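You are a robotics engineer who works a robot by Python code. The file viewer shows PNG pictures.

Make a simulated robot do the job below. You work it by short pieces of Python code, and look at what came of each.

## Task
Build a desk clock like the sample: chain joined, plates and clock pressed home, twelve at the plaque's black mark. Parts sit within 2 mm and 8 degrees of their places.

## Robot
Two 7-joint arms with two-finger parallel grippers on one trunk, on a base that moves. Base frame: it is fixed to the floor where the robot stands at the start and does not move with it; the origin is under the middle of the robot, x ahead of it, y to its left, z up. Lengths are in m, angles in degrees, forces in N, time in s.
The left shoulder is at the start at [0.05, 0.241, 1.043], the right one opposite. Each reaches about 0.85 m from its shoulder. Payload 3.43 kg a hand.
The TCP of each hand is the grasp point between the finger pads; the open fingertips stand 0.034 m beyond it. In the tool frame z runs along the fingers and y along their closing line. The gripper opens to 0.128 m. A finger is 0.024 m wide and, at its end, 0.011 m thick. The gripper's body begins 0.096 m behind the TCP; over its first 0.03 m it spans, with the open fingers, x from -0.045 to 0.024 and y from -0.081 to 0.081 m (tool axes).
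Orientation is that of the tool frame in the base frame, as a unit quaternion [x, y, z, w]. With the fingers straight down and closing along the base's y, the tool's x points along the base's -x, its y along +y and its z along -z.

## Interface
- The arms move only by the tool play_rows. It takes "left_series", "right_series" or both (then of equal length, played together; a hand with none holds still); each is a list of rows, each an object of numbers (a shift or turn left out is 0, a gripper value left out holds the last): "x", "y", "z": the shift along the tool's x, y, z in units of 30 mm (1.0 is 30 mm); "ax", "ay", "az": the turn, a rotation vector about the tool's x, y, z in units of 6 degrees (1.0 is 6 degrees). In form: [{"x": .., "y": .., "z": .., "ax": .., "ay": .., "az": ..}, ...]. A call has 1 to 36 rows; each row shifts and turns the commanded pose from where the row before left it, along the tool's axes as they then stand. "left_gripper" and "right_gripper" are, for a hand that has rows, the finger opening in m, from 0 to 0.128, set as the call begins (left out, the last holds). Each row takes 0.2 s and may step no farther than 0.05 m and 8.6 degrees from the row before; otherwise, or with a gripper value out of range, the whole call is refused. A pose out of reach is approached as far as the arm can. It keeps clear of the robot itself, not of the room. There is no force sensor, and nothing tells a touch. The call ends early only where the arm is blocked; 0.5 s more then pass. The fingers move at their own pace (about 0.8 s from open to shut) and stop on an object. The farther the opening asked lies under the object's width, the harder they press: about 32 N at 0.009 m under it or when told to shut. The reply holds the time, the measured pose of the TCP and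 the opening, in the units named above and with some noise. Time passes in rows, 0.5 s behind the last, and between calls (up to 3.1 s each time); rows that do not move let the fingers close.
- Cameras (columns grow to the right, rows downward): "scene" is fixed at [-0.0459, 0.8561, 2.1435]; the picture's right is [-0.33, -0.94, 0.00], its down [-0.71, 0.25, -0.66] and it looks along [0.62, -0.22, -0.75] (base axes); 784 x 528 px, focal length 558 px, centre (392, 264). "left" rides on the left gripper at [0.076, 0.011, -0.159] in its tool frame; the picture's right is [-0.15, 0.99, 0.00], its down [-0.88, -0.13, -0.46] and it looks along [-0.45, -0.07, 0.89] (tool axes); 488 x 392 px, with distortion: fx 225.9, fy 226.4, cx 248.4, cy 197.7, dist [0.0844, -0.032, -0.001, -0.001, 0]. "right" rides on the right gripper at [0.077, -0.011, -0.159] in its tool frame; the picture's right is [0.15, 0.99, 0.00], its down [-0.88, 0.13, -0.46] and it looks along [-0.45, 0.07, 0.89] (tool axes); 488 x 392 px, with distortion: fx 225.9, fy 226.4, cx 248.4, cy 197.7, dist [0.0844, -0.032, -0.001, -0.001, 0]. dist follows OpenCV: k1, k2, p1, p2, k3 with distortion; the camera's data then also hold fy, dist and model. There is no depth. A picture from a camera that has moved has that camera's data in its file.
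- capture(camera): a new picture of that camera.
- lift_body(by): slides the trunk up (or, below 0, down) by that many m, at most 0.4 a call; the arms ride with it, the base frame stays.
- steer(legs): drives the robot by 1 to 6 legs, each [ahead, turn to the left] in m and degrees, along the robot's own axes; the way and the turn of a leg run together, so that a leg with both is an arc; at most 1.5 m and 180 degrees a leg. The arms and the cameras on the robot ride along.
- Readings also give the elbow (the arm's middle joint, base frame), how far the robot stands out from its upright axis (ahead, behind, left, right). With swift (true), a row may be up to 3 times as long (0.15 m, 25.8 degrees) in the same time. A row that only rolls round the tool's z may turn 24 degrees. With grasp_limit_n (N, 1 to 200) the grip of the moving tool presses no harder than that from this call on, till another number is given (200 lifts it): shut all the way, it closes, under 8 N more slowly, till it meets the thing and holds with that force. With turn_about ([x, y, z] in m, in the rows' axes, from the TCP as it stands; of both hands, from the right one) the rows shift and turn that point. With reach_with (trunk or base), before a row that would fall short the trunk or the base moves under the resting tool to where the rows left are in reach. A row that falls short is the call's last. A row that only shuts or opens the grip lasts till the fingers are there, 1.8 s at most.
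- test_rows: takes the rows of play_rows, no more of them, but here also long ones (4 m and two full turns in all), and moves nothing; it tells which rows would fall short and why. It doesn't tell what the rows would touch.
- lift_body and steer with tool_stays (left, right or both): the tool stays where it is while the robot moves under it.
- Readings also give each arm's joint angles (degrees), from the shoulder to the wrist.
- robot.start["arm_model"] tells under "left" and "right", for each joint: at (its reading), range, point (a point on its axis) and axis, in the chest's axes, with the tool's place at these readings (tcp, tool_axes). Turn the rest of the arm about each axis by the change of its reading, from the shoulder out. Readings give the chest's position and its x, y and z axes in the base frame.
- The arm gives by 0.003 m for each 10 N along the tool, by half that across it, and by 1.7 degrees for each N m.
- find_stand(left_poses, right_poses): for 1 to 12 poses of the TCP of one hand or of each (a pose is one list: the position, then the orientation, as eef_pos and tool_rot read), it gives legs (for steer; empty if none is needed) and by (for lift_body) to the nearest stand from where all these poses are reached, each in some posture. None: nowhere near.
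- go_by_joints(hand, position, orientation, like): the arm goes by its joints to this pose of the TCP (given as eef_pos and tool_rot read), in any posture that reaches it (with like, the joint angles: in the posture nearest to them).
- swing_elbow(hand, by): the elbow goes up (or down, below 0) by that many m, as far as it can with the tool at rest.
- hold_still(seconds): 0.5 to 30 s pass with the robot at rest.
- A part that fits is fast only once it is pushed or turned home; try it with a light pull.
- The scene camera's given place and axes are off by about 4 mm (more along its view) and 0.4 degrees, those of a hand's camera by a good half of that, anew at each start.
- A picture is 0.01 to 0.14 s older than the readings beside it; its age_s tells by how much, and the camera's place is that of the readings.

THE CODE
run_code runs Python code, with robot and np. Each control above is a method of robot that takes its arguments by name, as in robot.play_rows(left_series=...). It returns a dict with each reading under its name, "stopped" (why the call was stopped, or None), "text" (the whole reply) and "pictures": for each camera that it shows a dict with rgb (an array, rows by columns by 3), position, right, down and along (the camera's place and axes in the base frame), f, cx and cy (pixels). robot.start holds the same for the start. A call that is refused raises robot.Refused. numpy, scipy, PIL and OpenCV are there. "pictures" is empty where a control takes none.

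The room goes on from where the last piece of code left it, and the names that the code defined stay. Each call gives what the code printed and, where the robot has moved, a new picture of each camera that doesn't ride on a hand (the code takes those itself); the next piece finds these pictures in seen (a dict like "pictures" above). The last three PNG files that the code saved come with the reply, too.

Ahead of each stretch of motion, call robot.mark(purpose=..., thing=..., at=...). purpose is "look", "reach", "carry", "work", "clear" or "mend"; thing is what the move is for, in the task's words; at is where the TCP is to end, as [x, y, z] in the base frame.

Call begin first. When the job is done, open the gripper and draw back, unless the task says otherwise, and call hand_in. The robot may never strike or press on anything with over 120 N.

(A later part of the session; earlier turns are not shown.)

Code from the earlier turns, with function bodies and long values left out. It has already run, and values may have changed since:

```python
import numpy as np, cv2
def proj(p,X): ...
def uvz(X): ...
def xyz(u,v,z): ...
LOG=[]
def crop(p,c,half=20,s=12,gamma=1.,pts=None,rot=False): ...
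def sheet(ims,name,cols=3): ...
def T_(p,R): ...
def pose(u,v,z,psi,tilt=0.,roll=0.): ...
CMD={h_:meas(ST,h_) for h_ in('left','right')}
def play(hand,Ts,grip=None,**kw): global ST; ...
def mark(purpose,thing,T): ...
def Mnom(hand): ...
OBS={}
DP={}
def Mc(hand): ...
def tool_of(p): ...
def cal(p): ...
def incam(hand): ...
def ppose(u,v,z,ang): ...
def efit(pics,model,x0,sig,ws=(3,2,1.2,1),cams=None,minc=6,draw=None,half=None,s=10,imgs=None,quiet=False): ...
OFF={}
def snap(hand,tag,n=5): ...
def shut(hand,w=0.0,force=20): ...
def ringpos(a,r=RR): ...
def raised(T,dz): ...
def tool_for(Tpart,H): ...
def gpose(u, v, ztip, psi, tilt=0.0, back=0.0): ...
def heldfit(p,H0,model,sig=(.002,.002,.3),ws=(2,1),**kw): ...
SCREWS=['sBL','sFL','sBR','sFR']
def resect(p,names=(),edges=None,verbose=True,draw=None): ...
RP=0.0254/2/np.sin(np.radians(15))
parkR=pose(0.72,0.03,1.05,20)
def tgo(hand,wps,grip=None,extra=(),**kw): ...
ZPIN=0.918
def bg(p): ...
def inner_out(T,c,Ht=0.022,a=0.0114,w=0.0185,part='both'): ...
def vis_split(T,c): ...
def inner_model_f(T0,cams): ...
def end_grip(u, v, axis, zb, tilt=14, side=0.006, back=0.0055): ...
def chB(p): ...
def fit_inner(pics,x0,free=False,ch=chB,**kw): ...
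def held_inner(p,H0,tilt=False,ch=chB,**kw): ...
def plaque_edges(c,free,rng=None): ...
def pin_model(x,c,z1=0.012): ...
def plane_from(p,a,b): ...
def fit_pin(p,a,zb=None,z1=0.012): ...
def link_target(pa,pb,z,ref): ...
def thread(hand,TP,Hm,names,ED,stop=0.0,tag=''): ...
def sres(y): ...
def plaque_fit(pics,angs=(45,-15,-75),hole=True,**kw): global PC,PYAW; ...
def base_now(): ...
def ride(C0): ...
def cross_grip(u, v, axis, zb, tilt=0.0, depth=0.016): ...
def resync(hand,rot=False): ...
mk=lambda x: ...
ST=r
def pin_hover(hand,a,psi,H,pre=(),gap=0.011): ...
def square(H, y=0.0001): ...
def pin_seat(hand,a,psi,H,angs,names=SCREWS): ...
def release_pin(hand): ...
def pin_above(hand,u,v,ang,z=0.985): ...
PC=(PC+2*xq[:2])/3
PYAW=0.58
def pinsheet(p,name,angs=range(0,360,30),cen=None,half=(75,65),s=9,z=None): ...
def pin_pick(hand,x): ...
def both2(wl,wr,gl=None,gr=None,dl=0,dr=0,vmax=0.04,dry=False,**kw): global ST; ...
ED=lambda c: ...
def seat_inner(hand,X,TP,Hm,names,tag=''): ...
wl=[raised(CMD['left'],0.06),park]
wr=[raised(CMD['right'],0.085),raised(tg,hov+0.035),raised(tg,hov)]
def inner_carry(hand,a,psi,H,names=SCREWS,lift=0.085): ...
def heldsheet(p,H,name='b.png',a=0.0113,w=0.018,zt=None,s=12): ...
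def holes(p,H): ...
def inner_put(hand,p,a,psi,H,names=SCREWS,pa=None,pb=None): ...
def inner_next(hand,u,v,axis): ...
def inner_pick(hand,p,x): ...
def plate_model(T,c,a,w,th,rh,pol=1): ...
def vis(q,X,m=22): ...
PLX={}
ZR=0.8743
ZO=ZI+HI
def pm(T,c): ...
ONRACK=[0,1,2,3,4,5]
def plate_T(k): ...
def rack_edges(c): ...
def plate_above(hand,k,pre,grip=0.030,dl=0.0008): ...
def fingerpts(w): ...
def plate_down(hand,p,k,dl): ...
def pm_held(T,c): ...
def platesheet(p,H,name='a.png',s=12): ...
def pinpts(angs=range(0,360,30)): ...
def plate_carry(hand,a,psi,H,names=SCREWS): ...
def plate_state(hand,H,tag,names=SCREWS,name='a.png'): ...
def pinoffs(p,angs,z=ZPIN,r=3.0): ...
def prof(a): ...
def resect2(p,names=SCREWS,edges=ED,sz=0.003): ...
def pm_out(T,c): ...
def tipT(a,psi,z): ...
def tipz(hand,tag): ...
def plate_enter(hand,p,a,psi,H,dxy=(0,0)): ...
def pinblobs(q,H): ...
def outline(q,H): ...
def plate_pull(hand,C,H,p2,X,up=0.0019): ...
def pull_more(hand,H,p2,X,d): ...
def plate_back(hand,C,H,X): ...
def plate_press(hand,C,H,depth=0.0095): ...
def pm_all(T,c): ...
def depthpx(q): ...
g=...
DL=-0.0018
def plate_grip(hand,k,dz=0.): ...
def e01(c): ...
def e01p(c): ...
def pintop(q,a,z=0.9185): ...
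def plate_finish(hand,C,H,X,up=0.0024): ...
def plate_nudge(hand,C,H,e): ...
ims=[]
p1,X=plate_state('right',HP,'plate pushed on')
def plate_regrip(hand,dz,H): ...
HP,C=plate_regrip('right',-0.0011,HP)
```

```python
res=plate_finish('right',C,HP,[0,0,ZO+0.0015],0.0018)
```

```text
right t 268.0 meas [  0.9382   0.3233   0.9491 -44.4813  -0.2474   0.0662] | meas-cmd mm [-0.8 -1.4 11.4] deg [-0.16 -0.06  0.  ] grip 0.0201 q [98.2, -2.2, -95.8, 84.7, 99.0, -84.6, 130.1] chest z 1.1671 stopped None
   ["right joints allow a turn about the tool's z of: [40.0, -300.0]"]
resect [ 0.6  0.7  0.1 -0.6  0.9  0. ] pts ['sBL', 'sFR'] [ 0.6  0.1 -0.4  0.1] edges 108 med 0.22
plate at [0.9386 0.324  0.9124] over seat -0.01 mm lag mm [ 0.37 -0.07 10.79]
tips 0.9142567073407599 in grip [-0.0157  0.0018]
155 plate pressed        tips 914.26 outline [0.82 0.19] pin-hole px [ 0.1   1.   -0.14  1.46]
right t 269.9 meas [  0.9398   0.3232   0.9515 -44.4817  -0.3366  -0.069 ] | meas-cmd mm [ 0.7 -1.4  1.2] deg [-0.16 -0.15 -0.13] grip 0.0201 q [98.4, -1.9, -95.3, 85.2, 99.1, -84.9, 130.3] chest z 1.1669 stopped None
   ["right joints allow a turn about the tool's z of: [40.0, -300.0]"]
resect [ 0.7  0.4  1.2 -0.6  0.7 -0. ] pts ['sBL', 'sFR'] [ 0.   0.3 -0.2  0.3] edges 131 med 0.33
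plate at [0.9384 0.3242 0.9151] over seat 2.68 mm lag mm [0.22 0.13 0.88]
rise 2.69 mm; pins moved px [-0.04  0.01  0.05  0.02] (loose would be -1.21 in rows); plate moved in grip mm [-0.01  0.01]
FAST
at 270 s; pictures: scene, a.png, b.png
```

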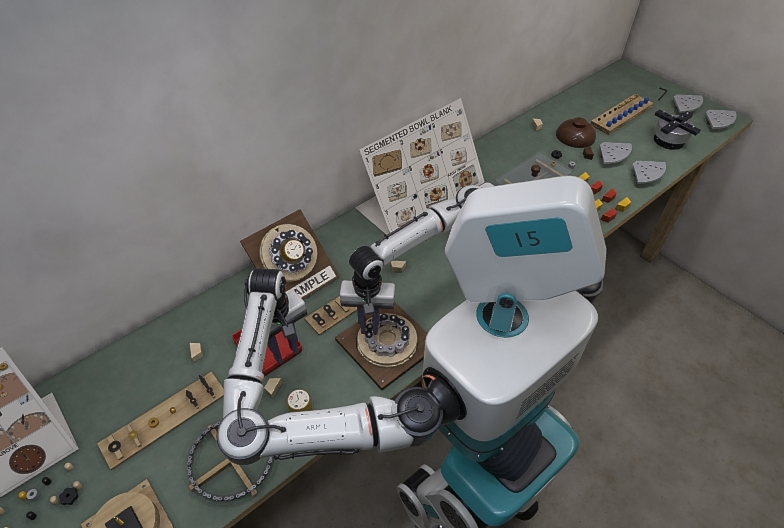

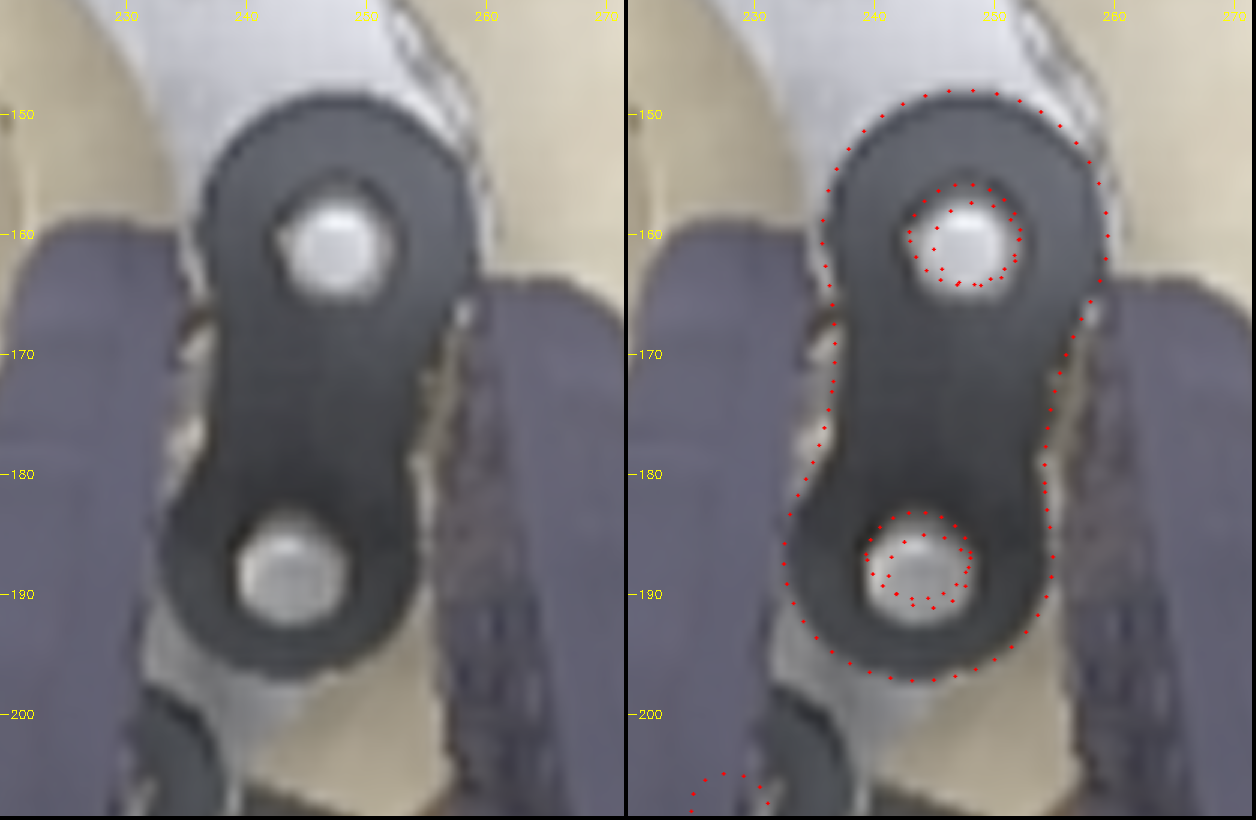

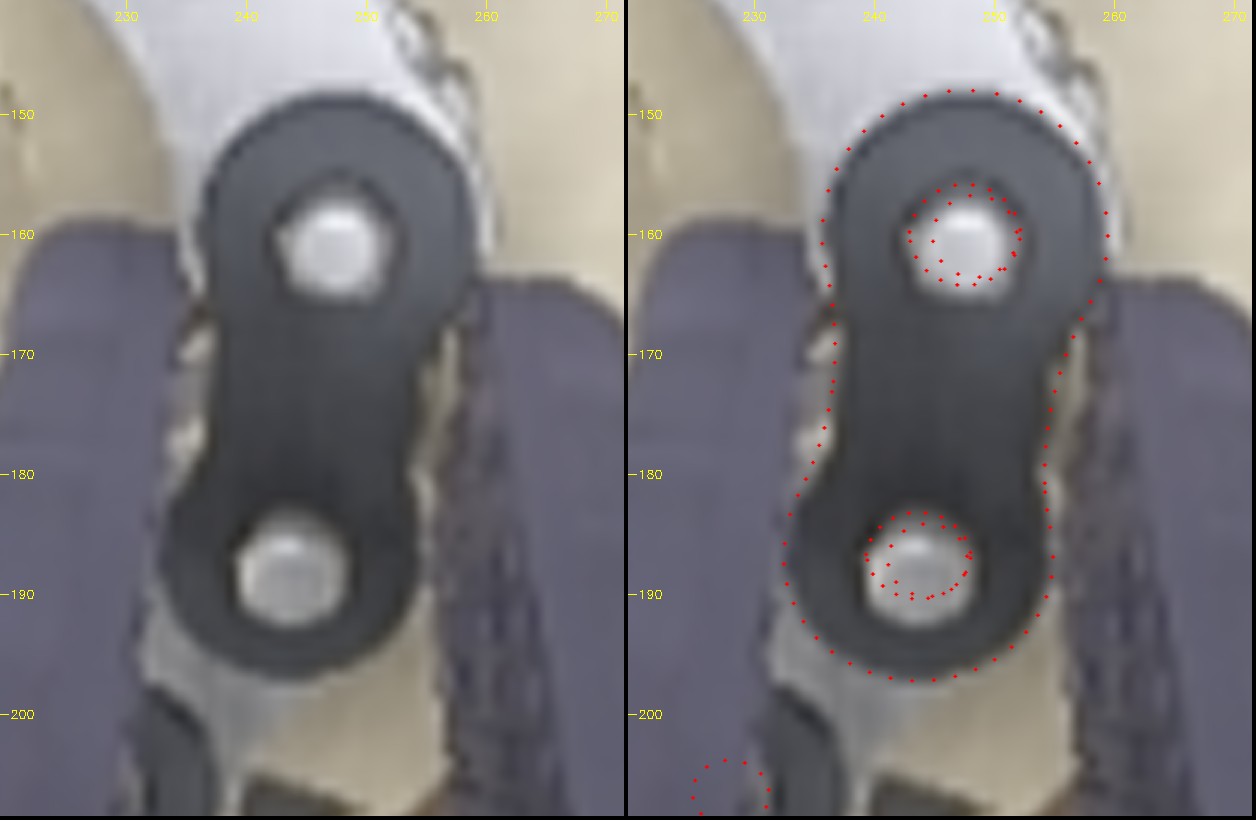

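```python
q=plate_back('right',C,HP,res[1])
DL=-0.0028
g=gpose(*PLX[1][:2],ZR-DL,PLX[1][2])
parkR=pose(0.93,-0.03,1.03,0,0)
wl=[raised(g,0.062),raised(g,0.012)];wr=[raised(CMD['right'],0.045),parkR]
both2(wl,wr,dl=5,dry=True)
```

```text
right t 270.5 meas [  0.9395   0.3245   0.9495 -44.4822  -0.2906  -0.2935] | meas-cmd mm [ 0.5 -0.2  2.1] deg [-0.16 -0.1  -0.36] grip 0.0201 q [98.2, -2.2, -95.5, 84.9, 99.0, -84.9, 130.2] chest z 1.1669 stopped None
   ["right joints allow a turn about the tool's z of: [40.0, -300.0]"]
resect [ 0.6  0.1 -0.1 -0.6  0.5 -0.2] pts ['sBL', 'sFR'] [ 0.1  0.1 -0.1  0.6] edges 138 med 0.22
plate at [0.9387 0.3244 0.9133] over seat 0.90 mm lag mm [0.55 0.47 2.01]
back to within 0.91 mm
Traceback (most recent call last):
  File "code160", line 1, in <module>
    q=plate_back('right',C,HP,res[1])
  File "code140", line 5, in plate_back
    assert X4[2]-X[2]<0.0007
           ^^^^^^^^^^^^^^^^^
AssertionError
at 271 s; pictures: scene, b.png
```

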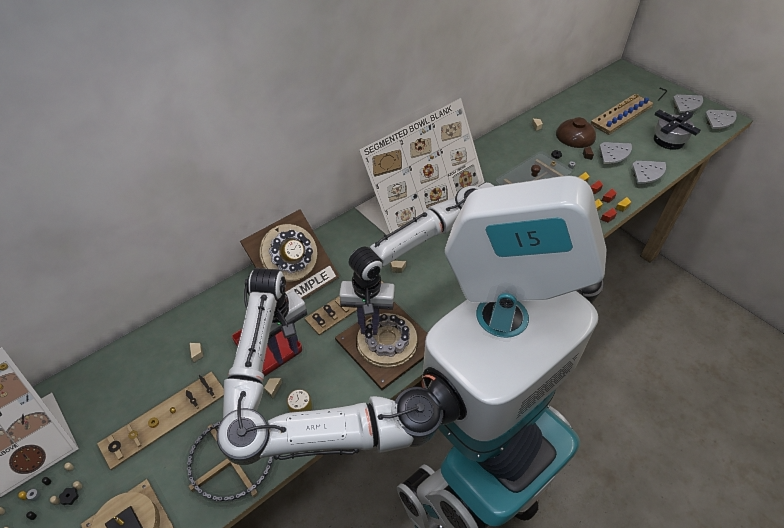

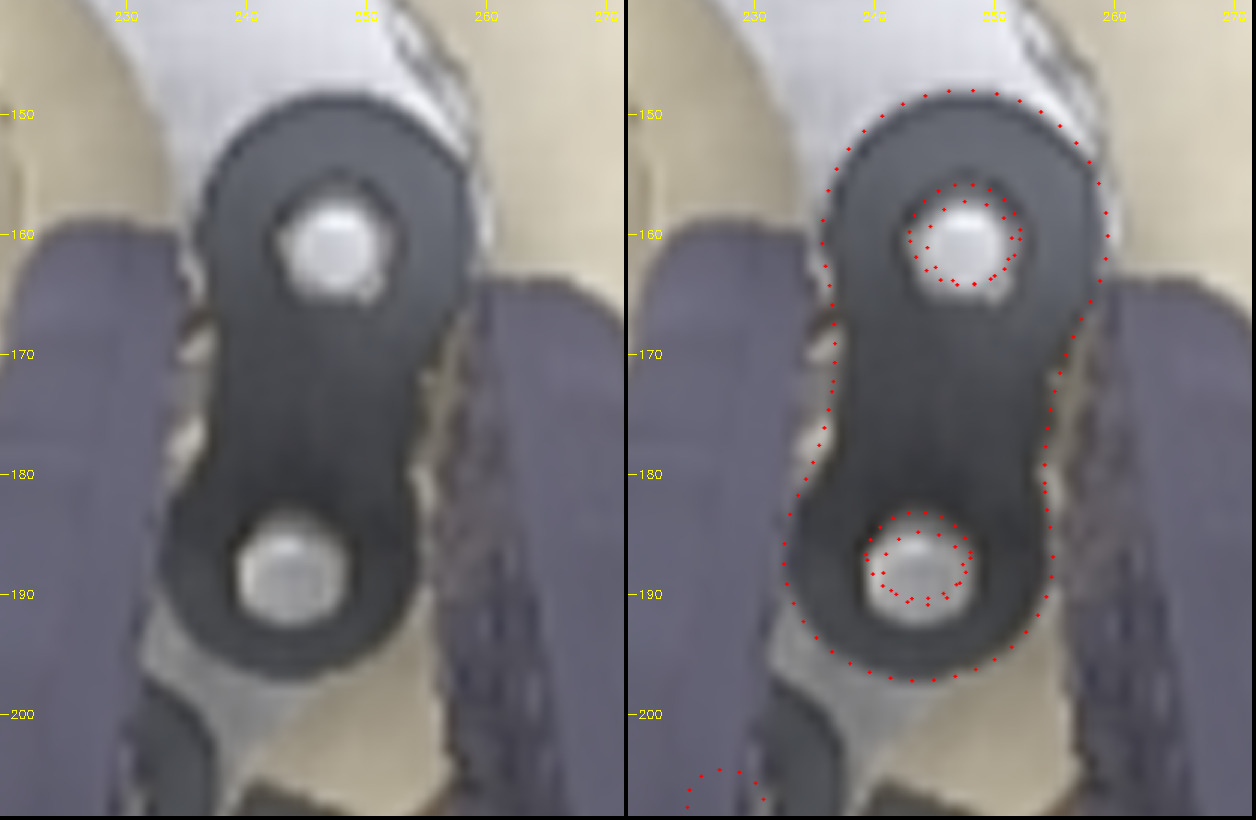

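```python
play('right',[raised(CMD['right'],-0.0015)])
q,X4=plate_state('right',HP,'plate set back',name='b.png')
assert X4[2]-res[1][2]<0.0005
mark('clear','plate',raised(CMD['right'],0.04))
play('right',[raised(CMD['right'],0.002)],grip=0.030)
q=snap('right','plate done',8);resect(q,SCREWS,ED);pinsheet(q,'c.png',half=(80,70),s=8)
DL=-0.0028
g=gpose(*PLX[1][:2],ZR-DL,PLX[1][2])
parkR=pose(0.93,-0.03,1.03,0,0)
wl=[raised(g,0.062),raised(g,0.012)];wr=[raised(CMD['right'],0.045),parkR]
both2(wl,wr,dl=5,dry=True)
```

```text
right t 270.8 meas [  0.9396   0.3243   0.9492 -44.4822  -0.2906  -0.2935] | meas-cmd mm [ 0.5 -0.3  3.3] deg [-0.16 -0.1  -0.36] grip 0.0201 q [98.2, -2.2, -95.5, 84.8, 99.0, -84.9, 130.2] chest z 1.167 stopped None
   ["right joints allow a turn about the tool's z of: [40.0, -300.0]"]
resect [ 0.7  0.2 -0.1 -0.4  0.5 -0.2] pts ['sBL', 'sFR'] [ 0.1  0.1 -0.2  0.7] edges 136 med 0.24
plate at [0.9388 0.3244 0.9131] over seat 0.66 mm lag mm [0.6  0.42 3.27]
Traceback (most recent call last):
  File "code161", line 3, in <module>
    assert X4[2]-res[1][2]<0.0005
           ^^^^^^^^^^^^^^^^^^^^^^
AssertionError
at 271 s; pictures: scene, b.png
```

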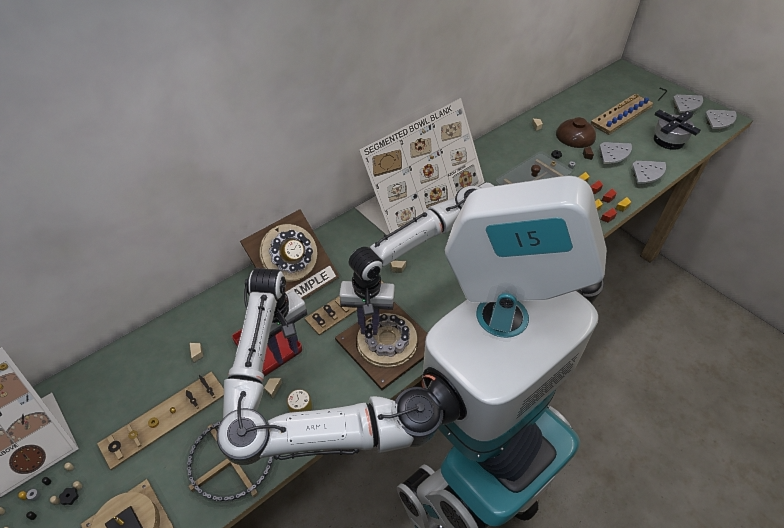

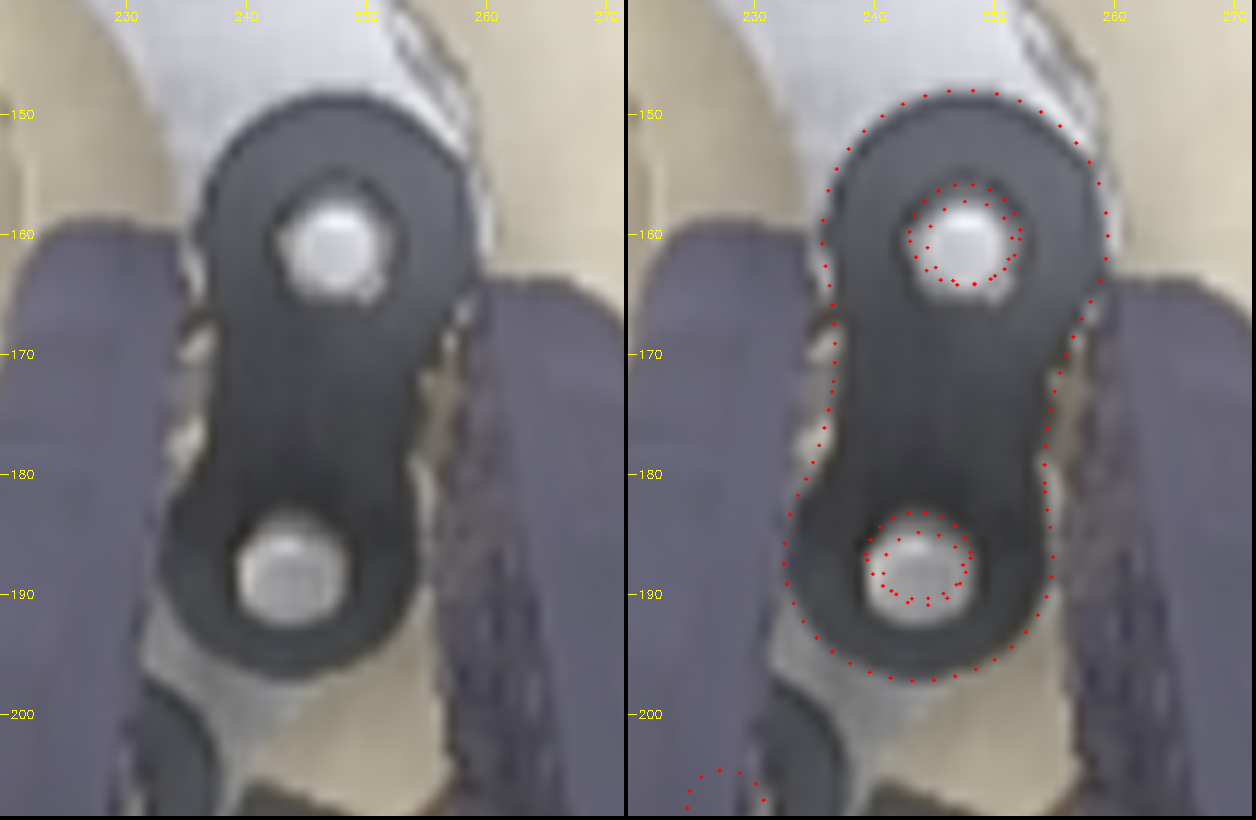

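```python
for i in range(149,len(LOG)):
    q=LOG[i];a,b=OBS[(i,'sBL')],OBS[(i,'sFR')]
    print(i,'%-16s'%q['tag'],np.round(a,2),np.round(b,2),'dist %.2f'%np.linalg.norm(np.array(a)-b),'tips %.2f'%((uvz(tool_of(q)[:3,3])[2]-.034)*1000),'reading %.2f'%((q['tcp'][2]-.034)*1000))
q=LOG[-1];c=cal(q)
sheet([crop(LOG[155],(200,150),(95,100),4,.8),crop(q,(200,150),(95,100),4,.8)],'a.png',2)
```

```text
149 plate on pins 45 [312.53 168.96] [ 75.09 132.62] dist 240.20 tips 919.39 reading 920.40
150 plate nudged     [313.47 168.84] [ 75.93 132.5 ] dist 240.31 tips 919.13 reading 921.00
151 plate pushed on  [314.07 169.5 ] [ 74.51 132.84] dist 242.35 tips 916.65 reading 916.70
152 plate pressed    [314.23 170.14] [ 71.44 133.34] dist 245.57 tips 914.07 reading 915.20
153 plate pulled     [313.87 169.44] [ 75.07 132.8 ] dist 241.60 tips 917.02 reading 918.10
154 regripped        [314.06 169.82] [ 74.12 133.05] dist 242.74 tips 915.77 reading 915.40
155 plate pressed    [314.1 170.1] [ 72.33 133.35] dist 244.55 tips 914.26 reading 915.10
156 plate pulled     [313.86 169.42] [ 74.18 132.77] dist 242.46 tips 916.94 reading 917.50
157 plate set back   [314.18 169.9 ] [ 72.94 132.9 ] dist 244.05 tips 915.17 reading 915.50
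158 plate set back   [314.31 169.89] [ 72.83 132.89] dist 244.29 tips 914.93 reading 915.20
at 271 s; pictures: a.png
```

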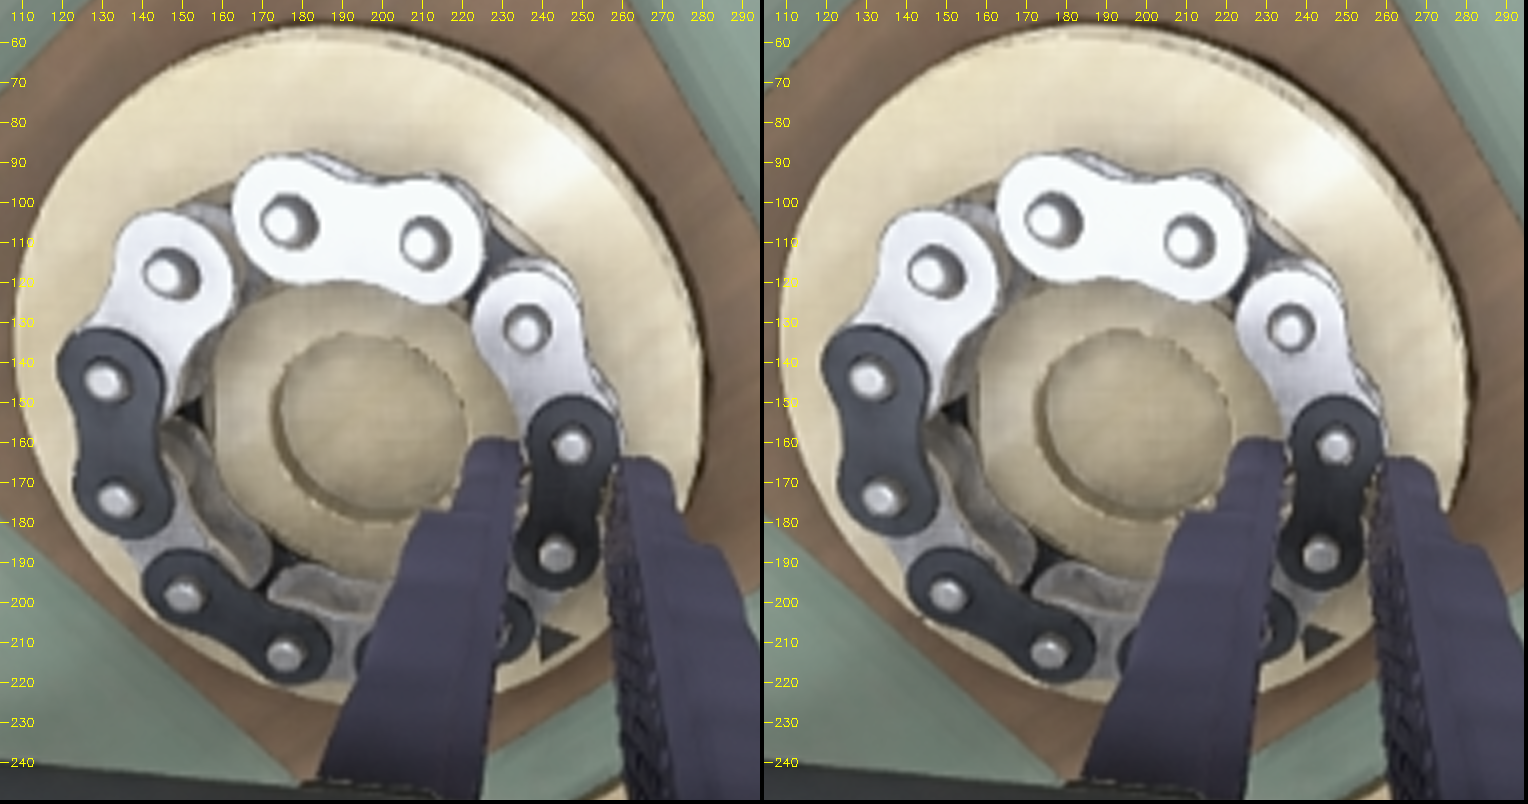

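```python
parkR=pose(0.93,-0.03,1.03,0,0)
mark('clear','plate',parkR)
play('right',[raised(CMD['right'],0.002)],grip=0.030)
q=snap('right','plate done',8);resect(q,SCREWS,ED);pinsheet(q,'c.png',half=(80,70),s=8)
DL=-0.0028
g=gpose(*PLX[1][:2],ZR-DL,PLX[1][2])
wl=[raised(g,0.062),raised(g,0.012)];wr=[raised(CMD['right'],0.045),parkR]
mark('reach','plate',g)
r=both2(wl,wr,dl=5,gl=0.029)
assert r is not None
pL=snap('left','over plate 1',8);resect(pL,SCREWS,rack_edges);c=cal(pL)
sheet([crop(pL,(244,130),(243,130),3,.8,proj(c,rack_edges(c)[::2,:3]))],'a.png',1)
x=efit([pL],lambda x,c:pm(ppose(x[0],x[1],ZR,x[2]),c),PLX[1],[.002,.002,3],ws=(2,1.2,1),draw='b.png',half=36,s=10)
print('vs stored',np.round((x-PLX[1])*[1000,1000,1],2))
```

```text
right t 272.0 meas [  0.9396   0.3243   0.9492 -44.482   -0.3136  -0.1813] | meas-cmd mm [ 0.5 -0.3  1.3] deg [-0.16 -0.12 -0.25] grip 0.0301 q [98.2, -2.2, -95.5, 84.9, 99.0, -84.9, 130.2] chest z 1.1669 stopped None
   ["right joints allow a turn about the tool's z of: [40.0, -300.0]"]
resect [ 0.7  0.1 -0.1 -0.6  0.3 -0.1] pts ['sBL', 'sFR'] [ 0.   0.2 -0.1  0.7] edges 130 med 0.20
14 every row is in reach least TCP gap 0.229
left t 275.4 meas [ 1.0846  0.3482  0.9218 -4.0518 -0.1476 -0.2093] | meas-cmd mm [-1.3 -2.6 -1.3] deg [ 0.09 -0.15 -0.21] grip 0.0289 q [89.7, 22.9, -91.4, 75.8, 90.4, -88.2, 49.2] chest z 1.1702 stopped None
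   ["left joints allow a turn about the tool's z of: [220.0, -120.0]", "right joints allow a turn about the tool's z of: [110.0, -230.0]"]
right t 275.4 meas [ 0.9295 -0.0315  1.0318  0.2633 -0.1126  0.0214] | meas-cmd mm [-0.5 -1.5  1.8] deg [ 0.26 -0.11  0.02] grip 0.0301 q [103.0, 61.3, -86.1, 116.8, 102.7, -100.7, 56.3] chest z 1.1702 stopped None
   ["left joints allow a turn about the tool's z of: [220.0, -120.0]", "right joints allow a turn about the tool's z of: [110.0, -230.0]"]
resect [ 1.   0.2 -3.5 -1.2 -0.1  1.6] pts ['sBL', 'sBR'] [-0.1  0.4  0.2 -0.1] edges 219 med 0.17
fit [ 1.086   0.351  -4.4613] sd [0.0001 0.     0.204 ] n 112 med px 0.09
vs stored [ 0.15  0.16 -0.32]
at 275 s; pictures: scene, c.png, a.png, b.png
```

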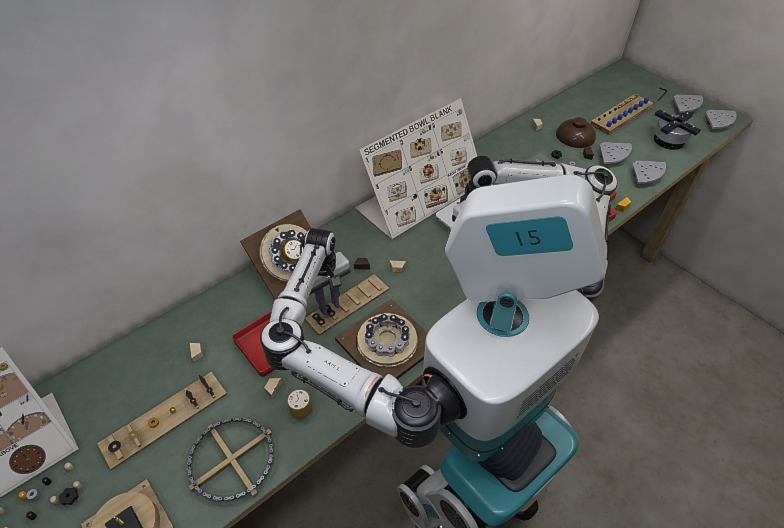

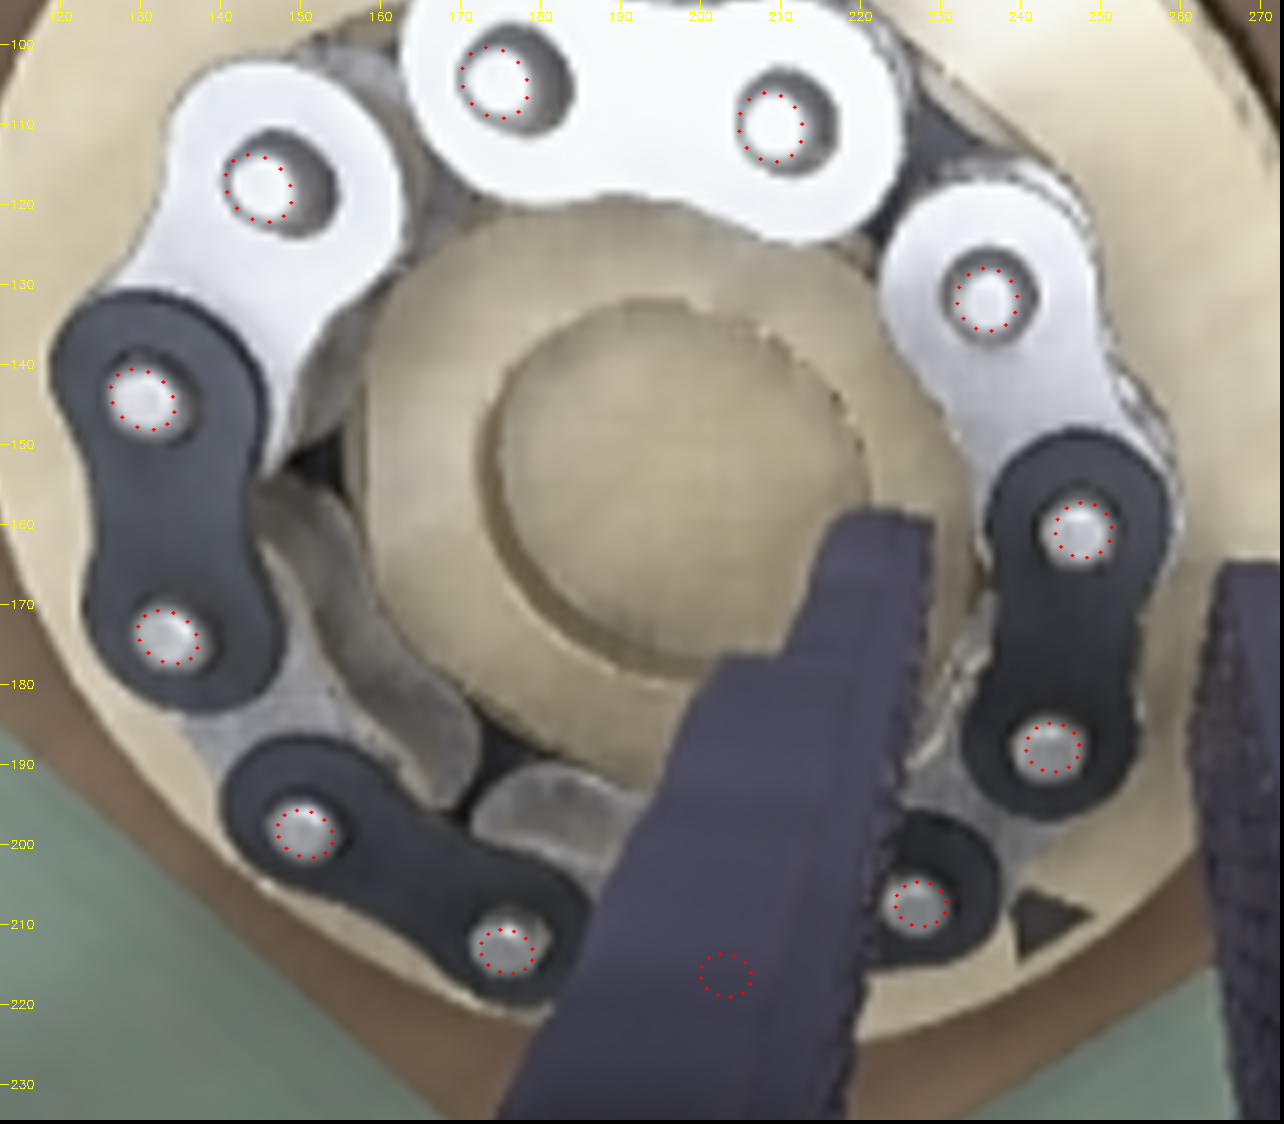

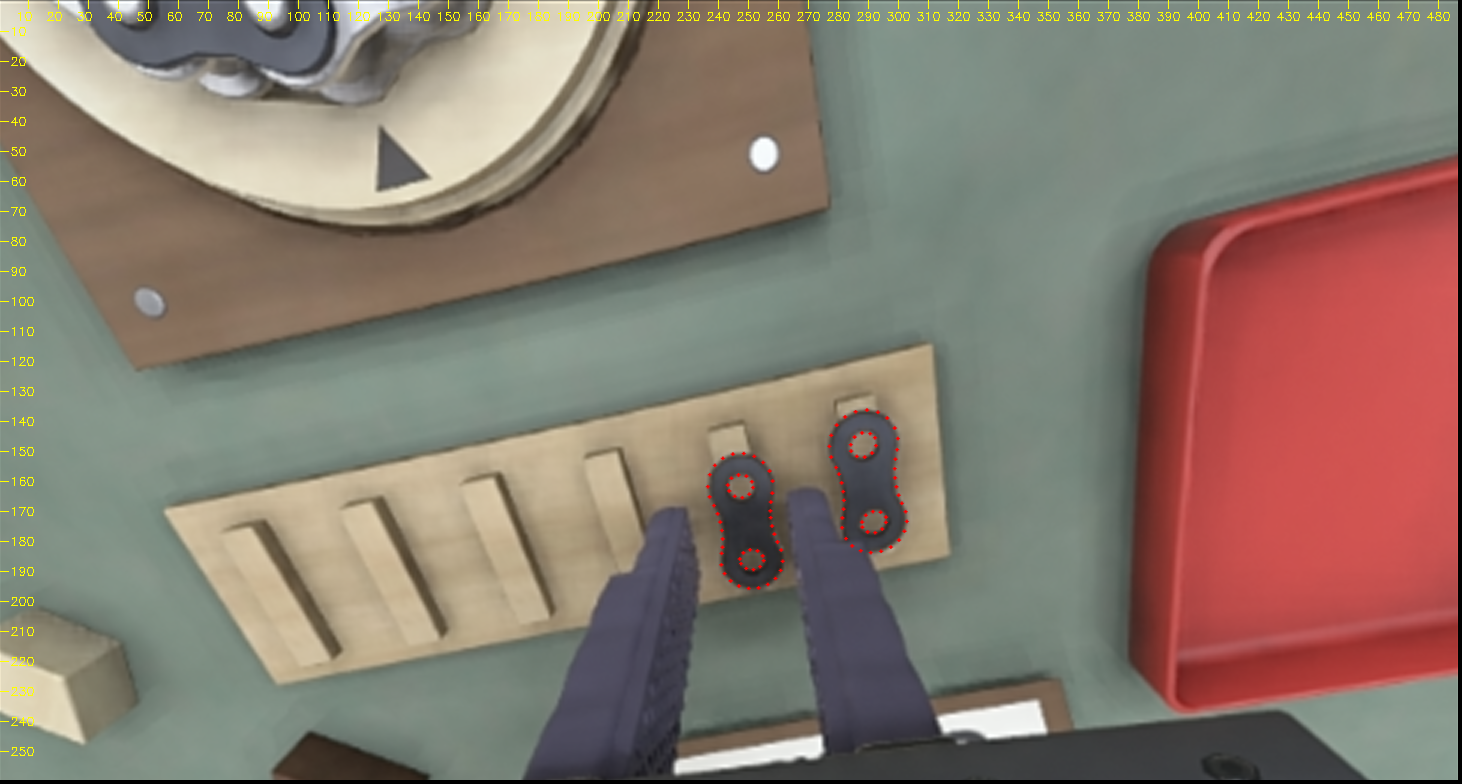

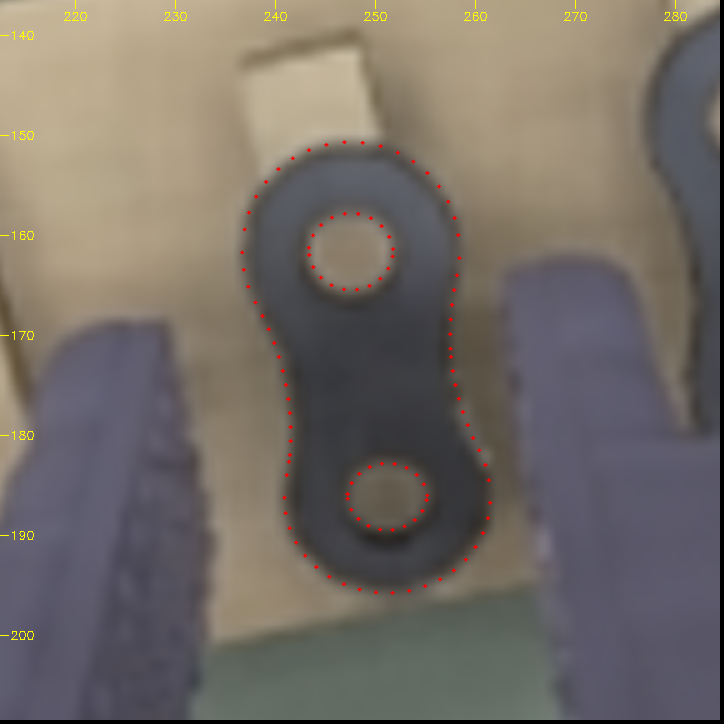

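```python
for h in('left','right'):
    D=np.array([[q['id'],(tool_of(q)[2,3]-q['tcp'][2])*1000,(tool_of(q)[2,3]-q['tool0'][2,3])*1000,(tool_of(q)[2,3]-q['cmd'][2,3])*1000] for q in LOG if q['hand']==h and q['id'] in DP and 'cmd' in q])
    print(h,len(D),'vision - reading: mean %.2f sd %.2f | vision - cam reading %.2f sd %.2f'%(D[:,1].mean(),D[:,1].std(),D[:,2].mean(),D[:,2].std()))
    if h=='left': print(np.round(D,2))
print(resect2(pL,SCREWS,e01),resect2(pL,SCREWS,e01p),uvz(tool_of(pL)[:3,3]))
for h in('left','right'): print(h,np.round(Mc(h)[:3,3],4),np.round(Mnom(h)[:3,3],4))
```

```text
left 20 vision - reading: mean 0.50 sd 0.73 | vision - cam reading -0.52 sd 0.72
[[ 19.     0.49  -0.25  -0.1 ]
 [ 20.     0.49  -1.47  -0.22]
 [ 23.     0.46   0.29   2.61]
 [ 24.     0.36  -0.37   5.33]
 [ 25.     0.39  -0.24   5.36]
 [ 26.     2.81  -0.2    2.07]
 [ 31.    -0.63   0.18   3.39]
 [ 32.     0.41  -0.12   2.32]
 [ 33.     0.17  -0.13   2.88]
 [ 38.     0.43  -0.15   1.97]
 [ 39.     0.03  -1.87   1.98]
 [ 40.     0.55  -1.28   2.37]
 [ 42.     0.75  -1.11   2.17]
 [ 43.     1.07  -0.74   2.18]
 [ 54.     0.54  -0.13   2.66]
 [ 72.    -0.5   -1.54   0.81]
 [ 74.     0.33  -0.74  -0.05]
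 [ 75.     0.82  -1.28   1.06]
 [ 76.    -0.5   -0.49  -0.16]
 [160.     1.59   1.21   0.29]]
right 92 vision - reading: mean -0.21 sd 0.61 | vision - cam reading -0.36 sd 0.60
[1.0844 0.35   0.9236] [1.0847 0.3502 0.9228] [1.0845 0.3501 0.9234]
left [ 0.077   0.0121 -0.1579] [ 0.0767  0.0109 -0.1593]
right [ 0.073  -0.0098 -0.1536] [ 0.0767 -0.0109 -0.1593]
at 275 s; pictures: none, as the robot has not moved
```

```python
PLX[1]=x.copy()
p,H0=plate_down('left',pL,1,-0.0032)
print('a-measure',(resect2(p,SCREWS,e01)[2]-ZR)*1000,'reading',(p['tcp'][2]-ZR)*1000)
```

```text
off [-1.4  -0.73  0.29] [-0.24  0.15  0.11]
left t 276.5 meas [ 1.0867  0.3508  0.9108 -4.505   0.2435  0.0799] | meas-cmd mm [-0.8 -0.9 -0.4] deg [ 0.07  0.12 -0.17] grip 0.0289 q [88.6, 22.7, -91.9, 75.4, 89.3, -87.2, 48.7] chest z 1.1702 stopped None
   ["left joints allow a turn about the tool's z of: [220.0, -120.0]"]
resect [ 0.6 -0.  -1.4  0.   0.1  0.3] pts ['sBL', 'sBR'] [-0.2  0.3 -0.1 -0.2] edges 214 med 0.13
[[ 1.     -0.0014 -0.0039  0.0004]
 [-0.0014 -1.      0.0007  0.    ]
 [-0.0039 -0.0007 -1.      0.0373]
 [ 0.      0.      0.      1.    ]] tips under the plate by -3.26 mm
a-measure 37.34932484396314 reading 36.500000000000085
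at 277 s; pictures: scene
```

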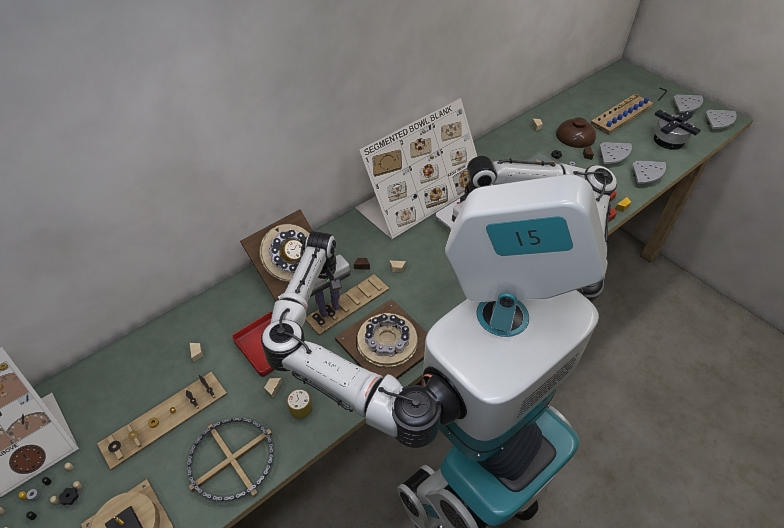

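```python
def plate_grip(hand,k,H0):
    shut(hand,0,30)
    p=snap(hand,'gripped plate',8)
    if k in ONRACK: ONRACK.remove(k)
    H=T_([H0[0,3],0,H0[2,3]],np.diag([1.,-1,-1]))
    H=heldfit(p,H,pm_held,sig=(.002,.002,.01),minc=3);print(np.round(H[:3,3],4),ST[hand+'_grip_width']);platesheet(p,H,'c.png')
    assert 0.019<ST[hand+'_grip_width']<0.0215
    return H
HP=plate_grip('left',1,H0)
mark('carry','plate',tool_for(ppose(*ringpos(105),ZO,15+PYAW+180),HP))
play('left',[raised(CMD['left'],d) for d in (0.003,0.010,0.018)])
p=snap('left','lifted plate',8)
H2=heldfit(p,HP,pm_held,sig=(.002,.002,1),minc=3);platesheet(p,HP)
```

```text
left t 277.3 meas [ 1.0868  0.3508  0.9107 -4.6184  0.1301  0.0968] | meas-cmd mm [-0.7 -0.9 -0.5] deg [-0.04  0.   -0.16] grip 0.0203 q [88.6, 22.7, -91.9, 75.4, 89.2, -87.2, 48.7] chest z 1.1701 stopped None
   ["left joints allow a turn about the tool's z of: [220.0, -120.0]"]
fit [-0.0001  0.0001 -0.0003] sd [0.0001 0.0001 0.01  ] n 66 med px 0.09
[ 0.0004 -0.0001  0.0373] 0.0203
left t 278.3 meas [ 1.0863  0.3503  0.9301 -4.6182  0.2269 -0.0333] | meas-cmd mm [-1.2 -1.4  0.9] deg [-0.04  0.1  -0.29] grip 0.0203 q [90.1, 22.9, -90.9, 75.7, 90.1, -89.1, 48.8] chest z 1.1702 stopped None
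   ["left joints allow a turn about the tool's z of: [220.0, -120.0]"]
fit [-0.0001  0.     -0.516 ] sd [0.0001 0.0001 0.3624] n 66 med px 0.14
at 278 s; pictures: scene, c.png, a.png
```

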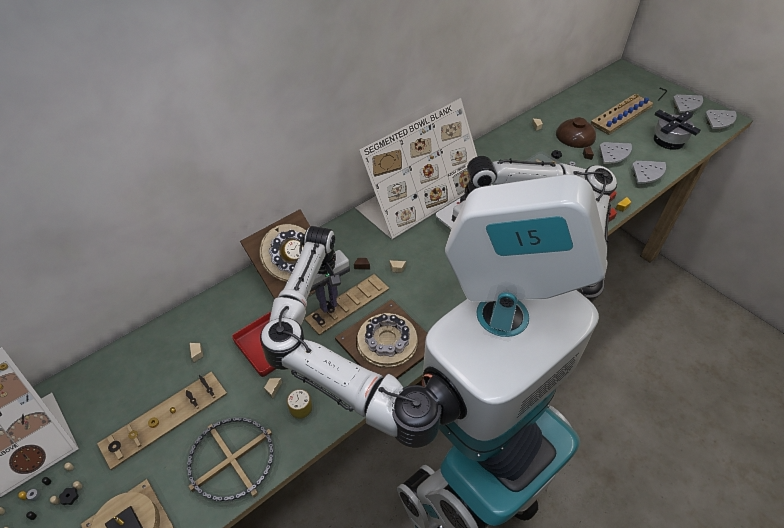

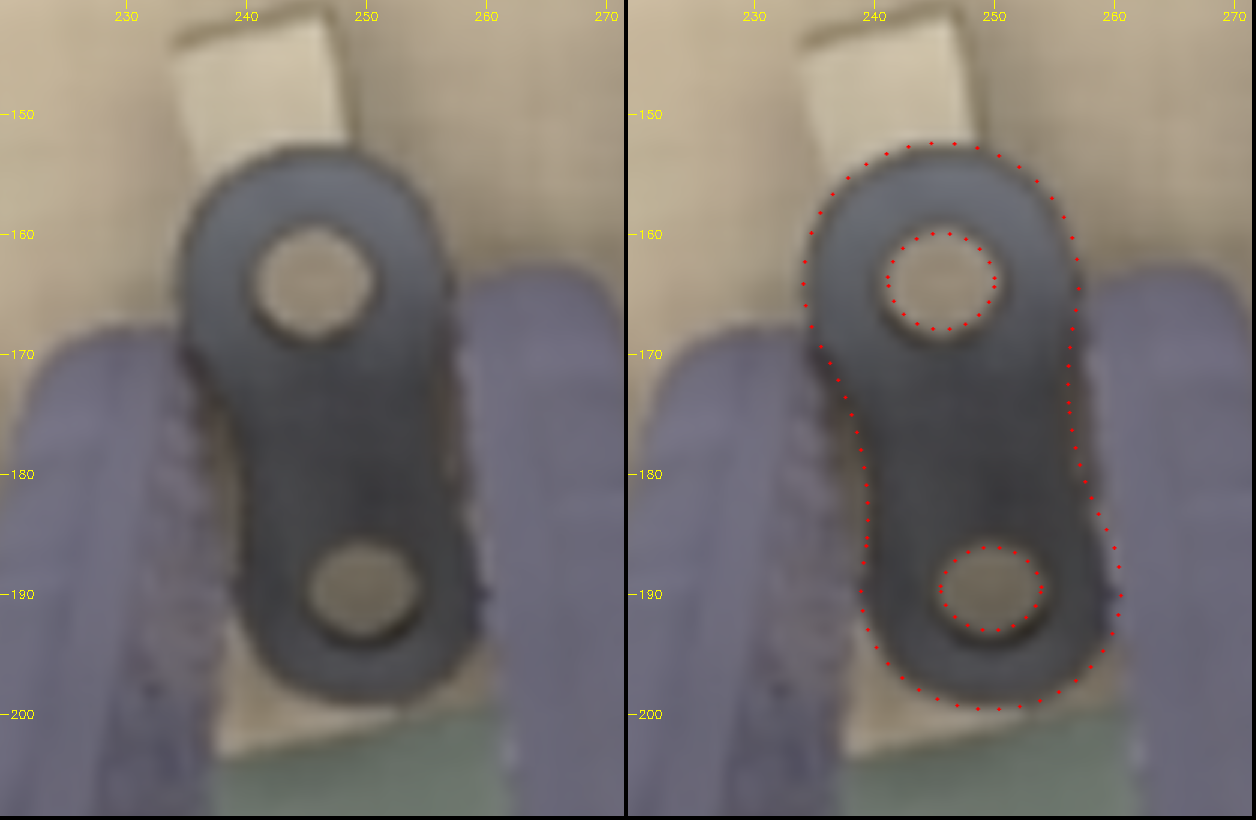

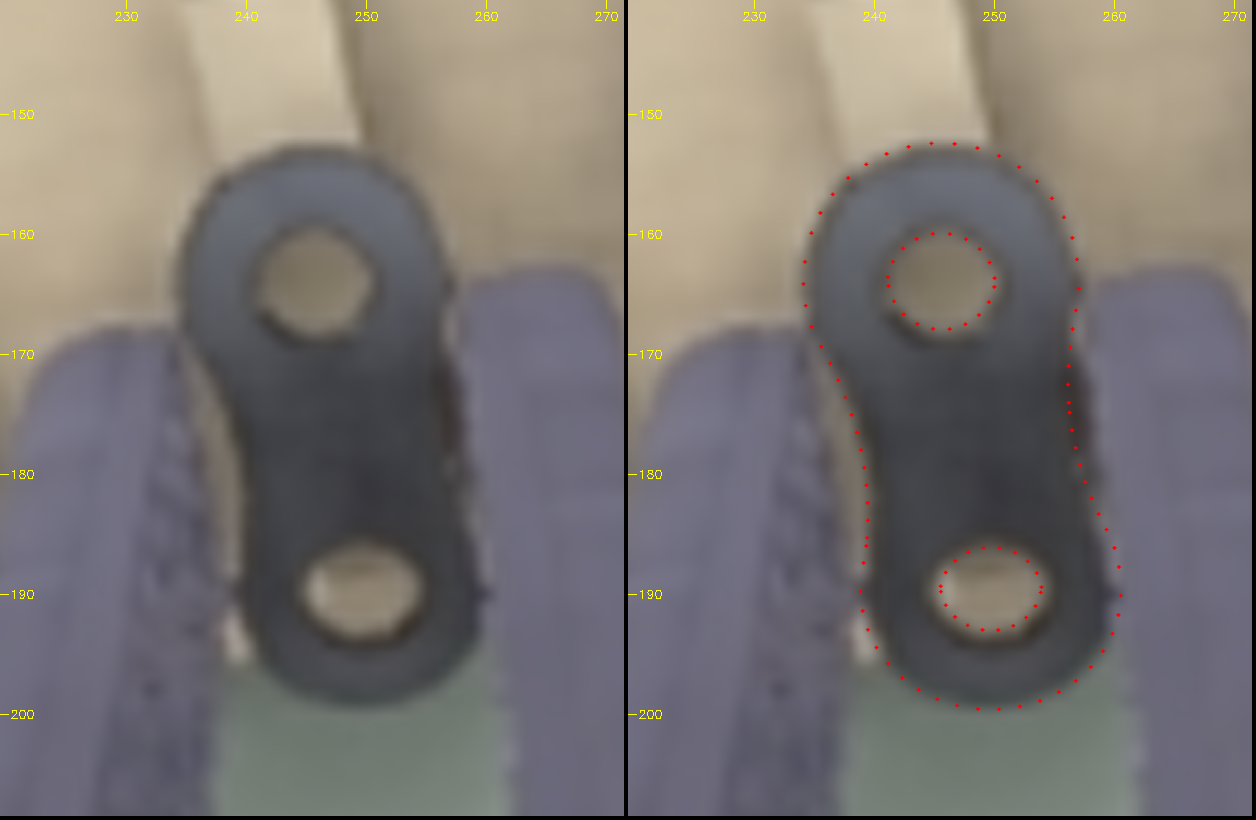

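```python
def plate_carry(hand,a,psi,H,names=SCREWS,ff=(0,0)):
    tg=tool_for(ppose(*(ringpos(a)+ff),ZO,psi+PYAW+180),H);mark('carry','plate',tg);h=ZPIN+0.004-ZO
    up=CMD[hand].copy();up[2,3]=tg[2,3]+0.028
    tgo(hand,[up,raised(tg,h+0.026),raised(tg,h)],extra=[raised(tg,-0.012)],vmax=0.03)
    p=snap(hand,'hover plate %d'%a,8);resect(p,names,ED);c=cal(p)
    sheet([crop(p,proj(c,xyz(*PC,0.9))[0],(135,125),5,.8,proj(c,np.vstack([pinpts(),ED(c)[:,:3]])))],'a.png',1)
    ci=incam(hand);sheet([crop(p,(246,175),(26,34),12,.6),crop(p,(246,175),(26,34),12,.6,np.vstack([proj(ci,pm(H,ci)[:,:3]),proj(c,pinpts())]))],'b.png',2)
    print('in grip',outline(p,H),'plate at',uvz((tool_of(p)@H)[:3,3]),ringpos(a))
    print({a_:list(map(float,pintop(p,a_)[:2])) for a_ in range(0,360,30) if vis(p,xyz(*ringpos(a_,RP),.918)) or abs(a_-a)==15});return p
p=plate_carry('left',105,15,HP,ff=(0.0008,0.0004))
print({a_:list(map(float,pintop(LOG[159],a_)[:2])) for a_ in (90,120,150,180)})
```

```text
12 every row is in reach
left t 280.8 meas [ 0.893   0.3368  0.9585 15.316  -0.1448 -0.0728] | meas-cmd mm [-0.8 -0.6 -0.8] deg [-0.26 -0.14 -0.07] grip 0.0203 q [94.4, 34.6, -89.5, 122.1, 94.8, -90.4, 103.4] chest z 1.1702 stopped None
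   ["left joints allow a turn about the tool's z of: [270.0, -70.0]"]
resect [ 0.8  0.6 -0.2 -0.3 -0.1 -0.2] pts ['sFL', 'sBR', 'sFR'] [-0.   0.4 -0.1  0.4 -0.1  0.8] edges 129 med 0.21
in grip [-0.0055 -0.0533] plate at [0.8924 0.3369 0.9213] [0.8927 0.3368]
{60: [-0.17, -0.84], 90: [1.52, 0.36], 120: [-0.07, 0.36], 150: [-0.16, 0.54], 180: [-0.17, 0.68], 210: [0.08, 0.19], 240: [0.01, 0.09], 270: [-0.47, 0.29], 300: [-0.48, 0.3], 330: [-0.12, -0.34]}
{90: [0.1, -0.03], 120: [0.2, 0.59], 150: [0.24, 0.59], 180: [0.24, 0.71]}
at 281 s; pictures: scene, a.png, b.png
```

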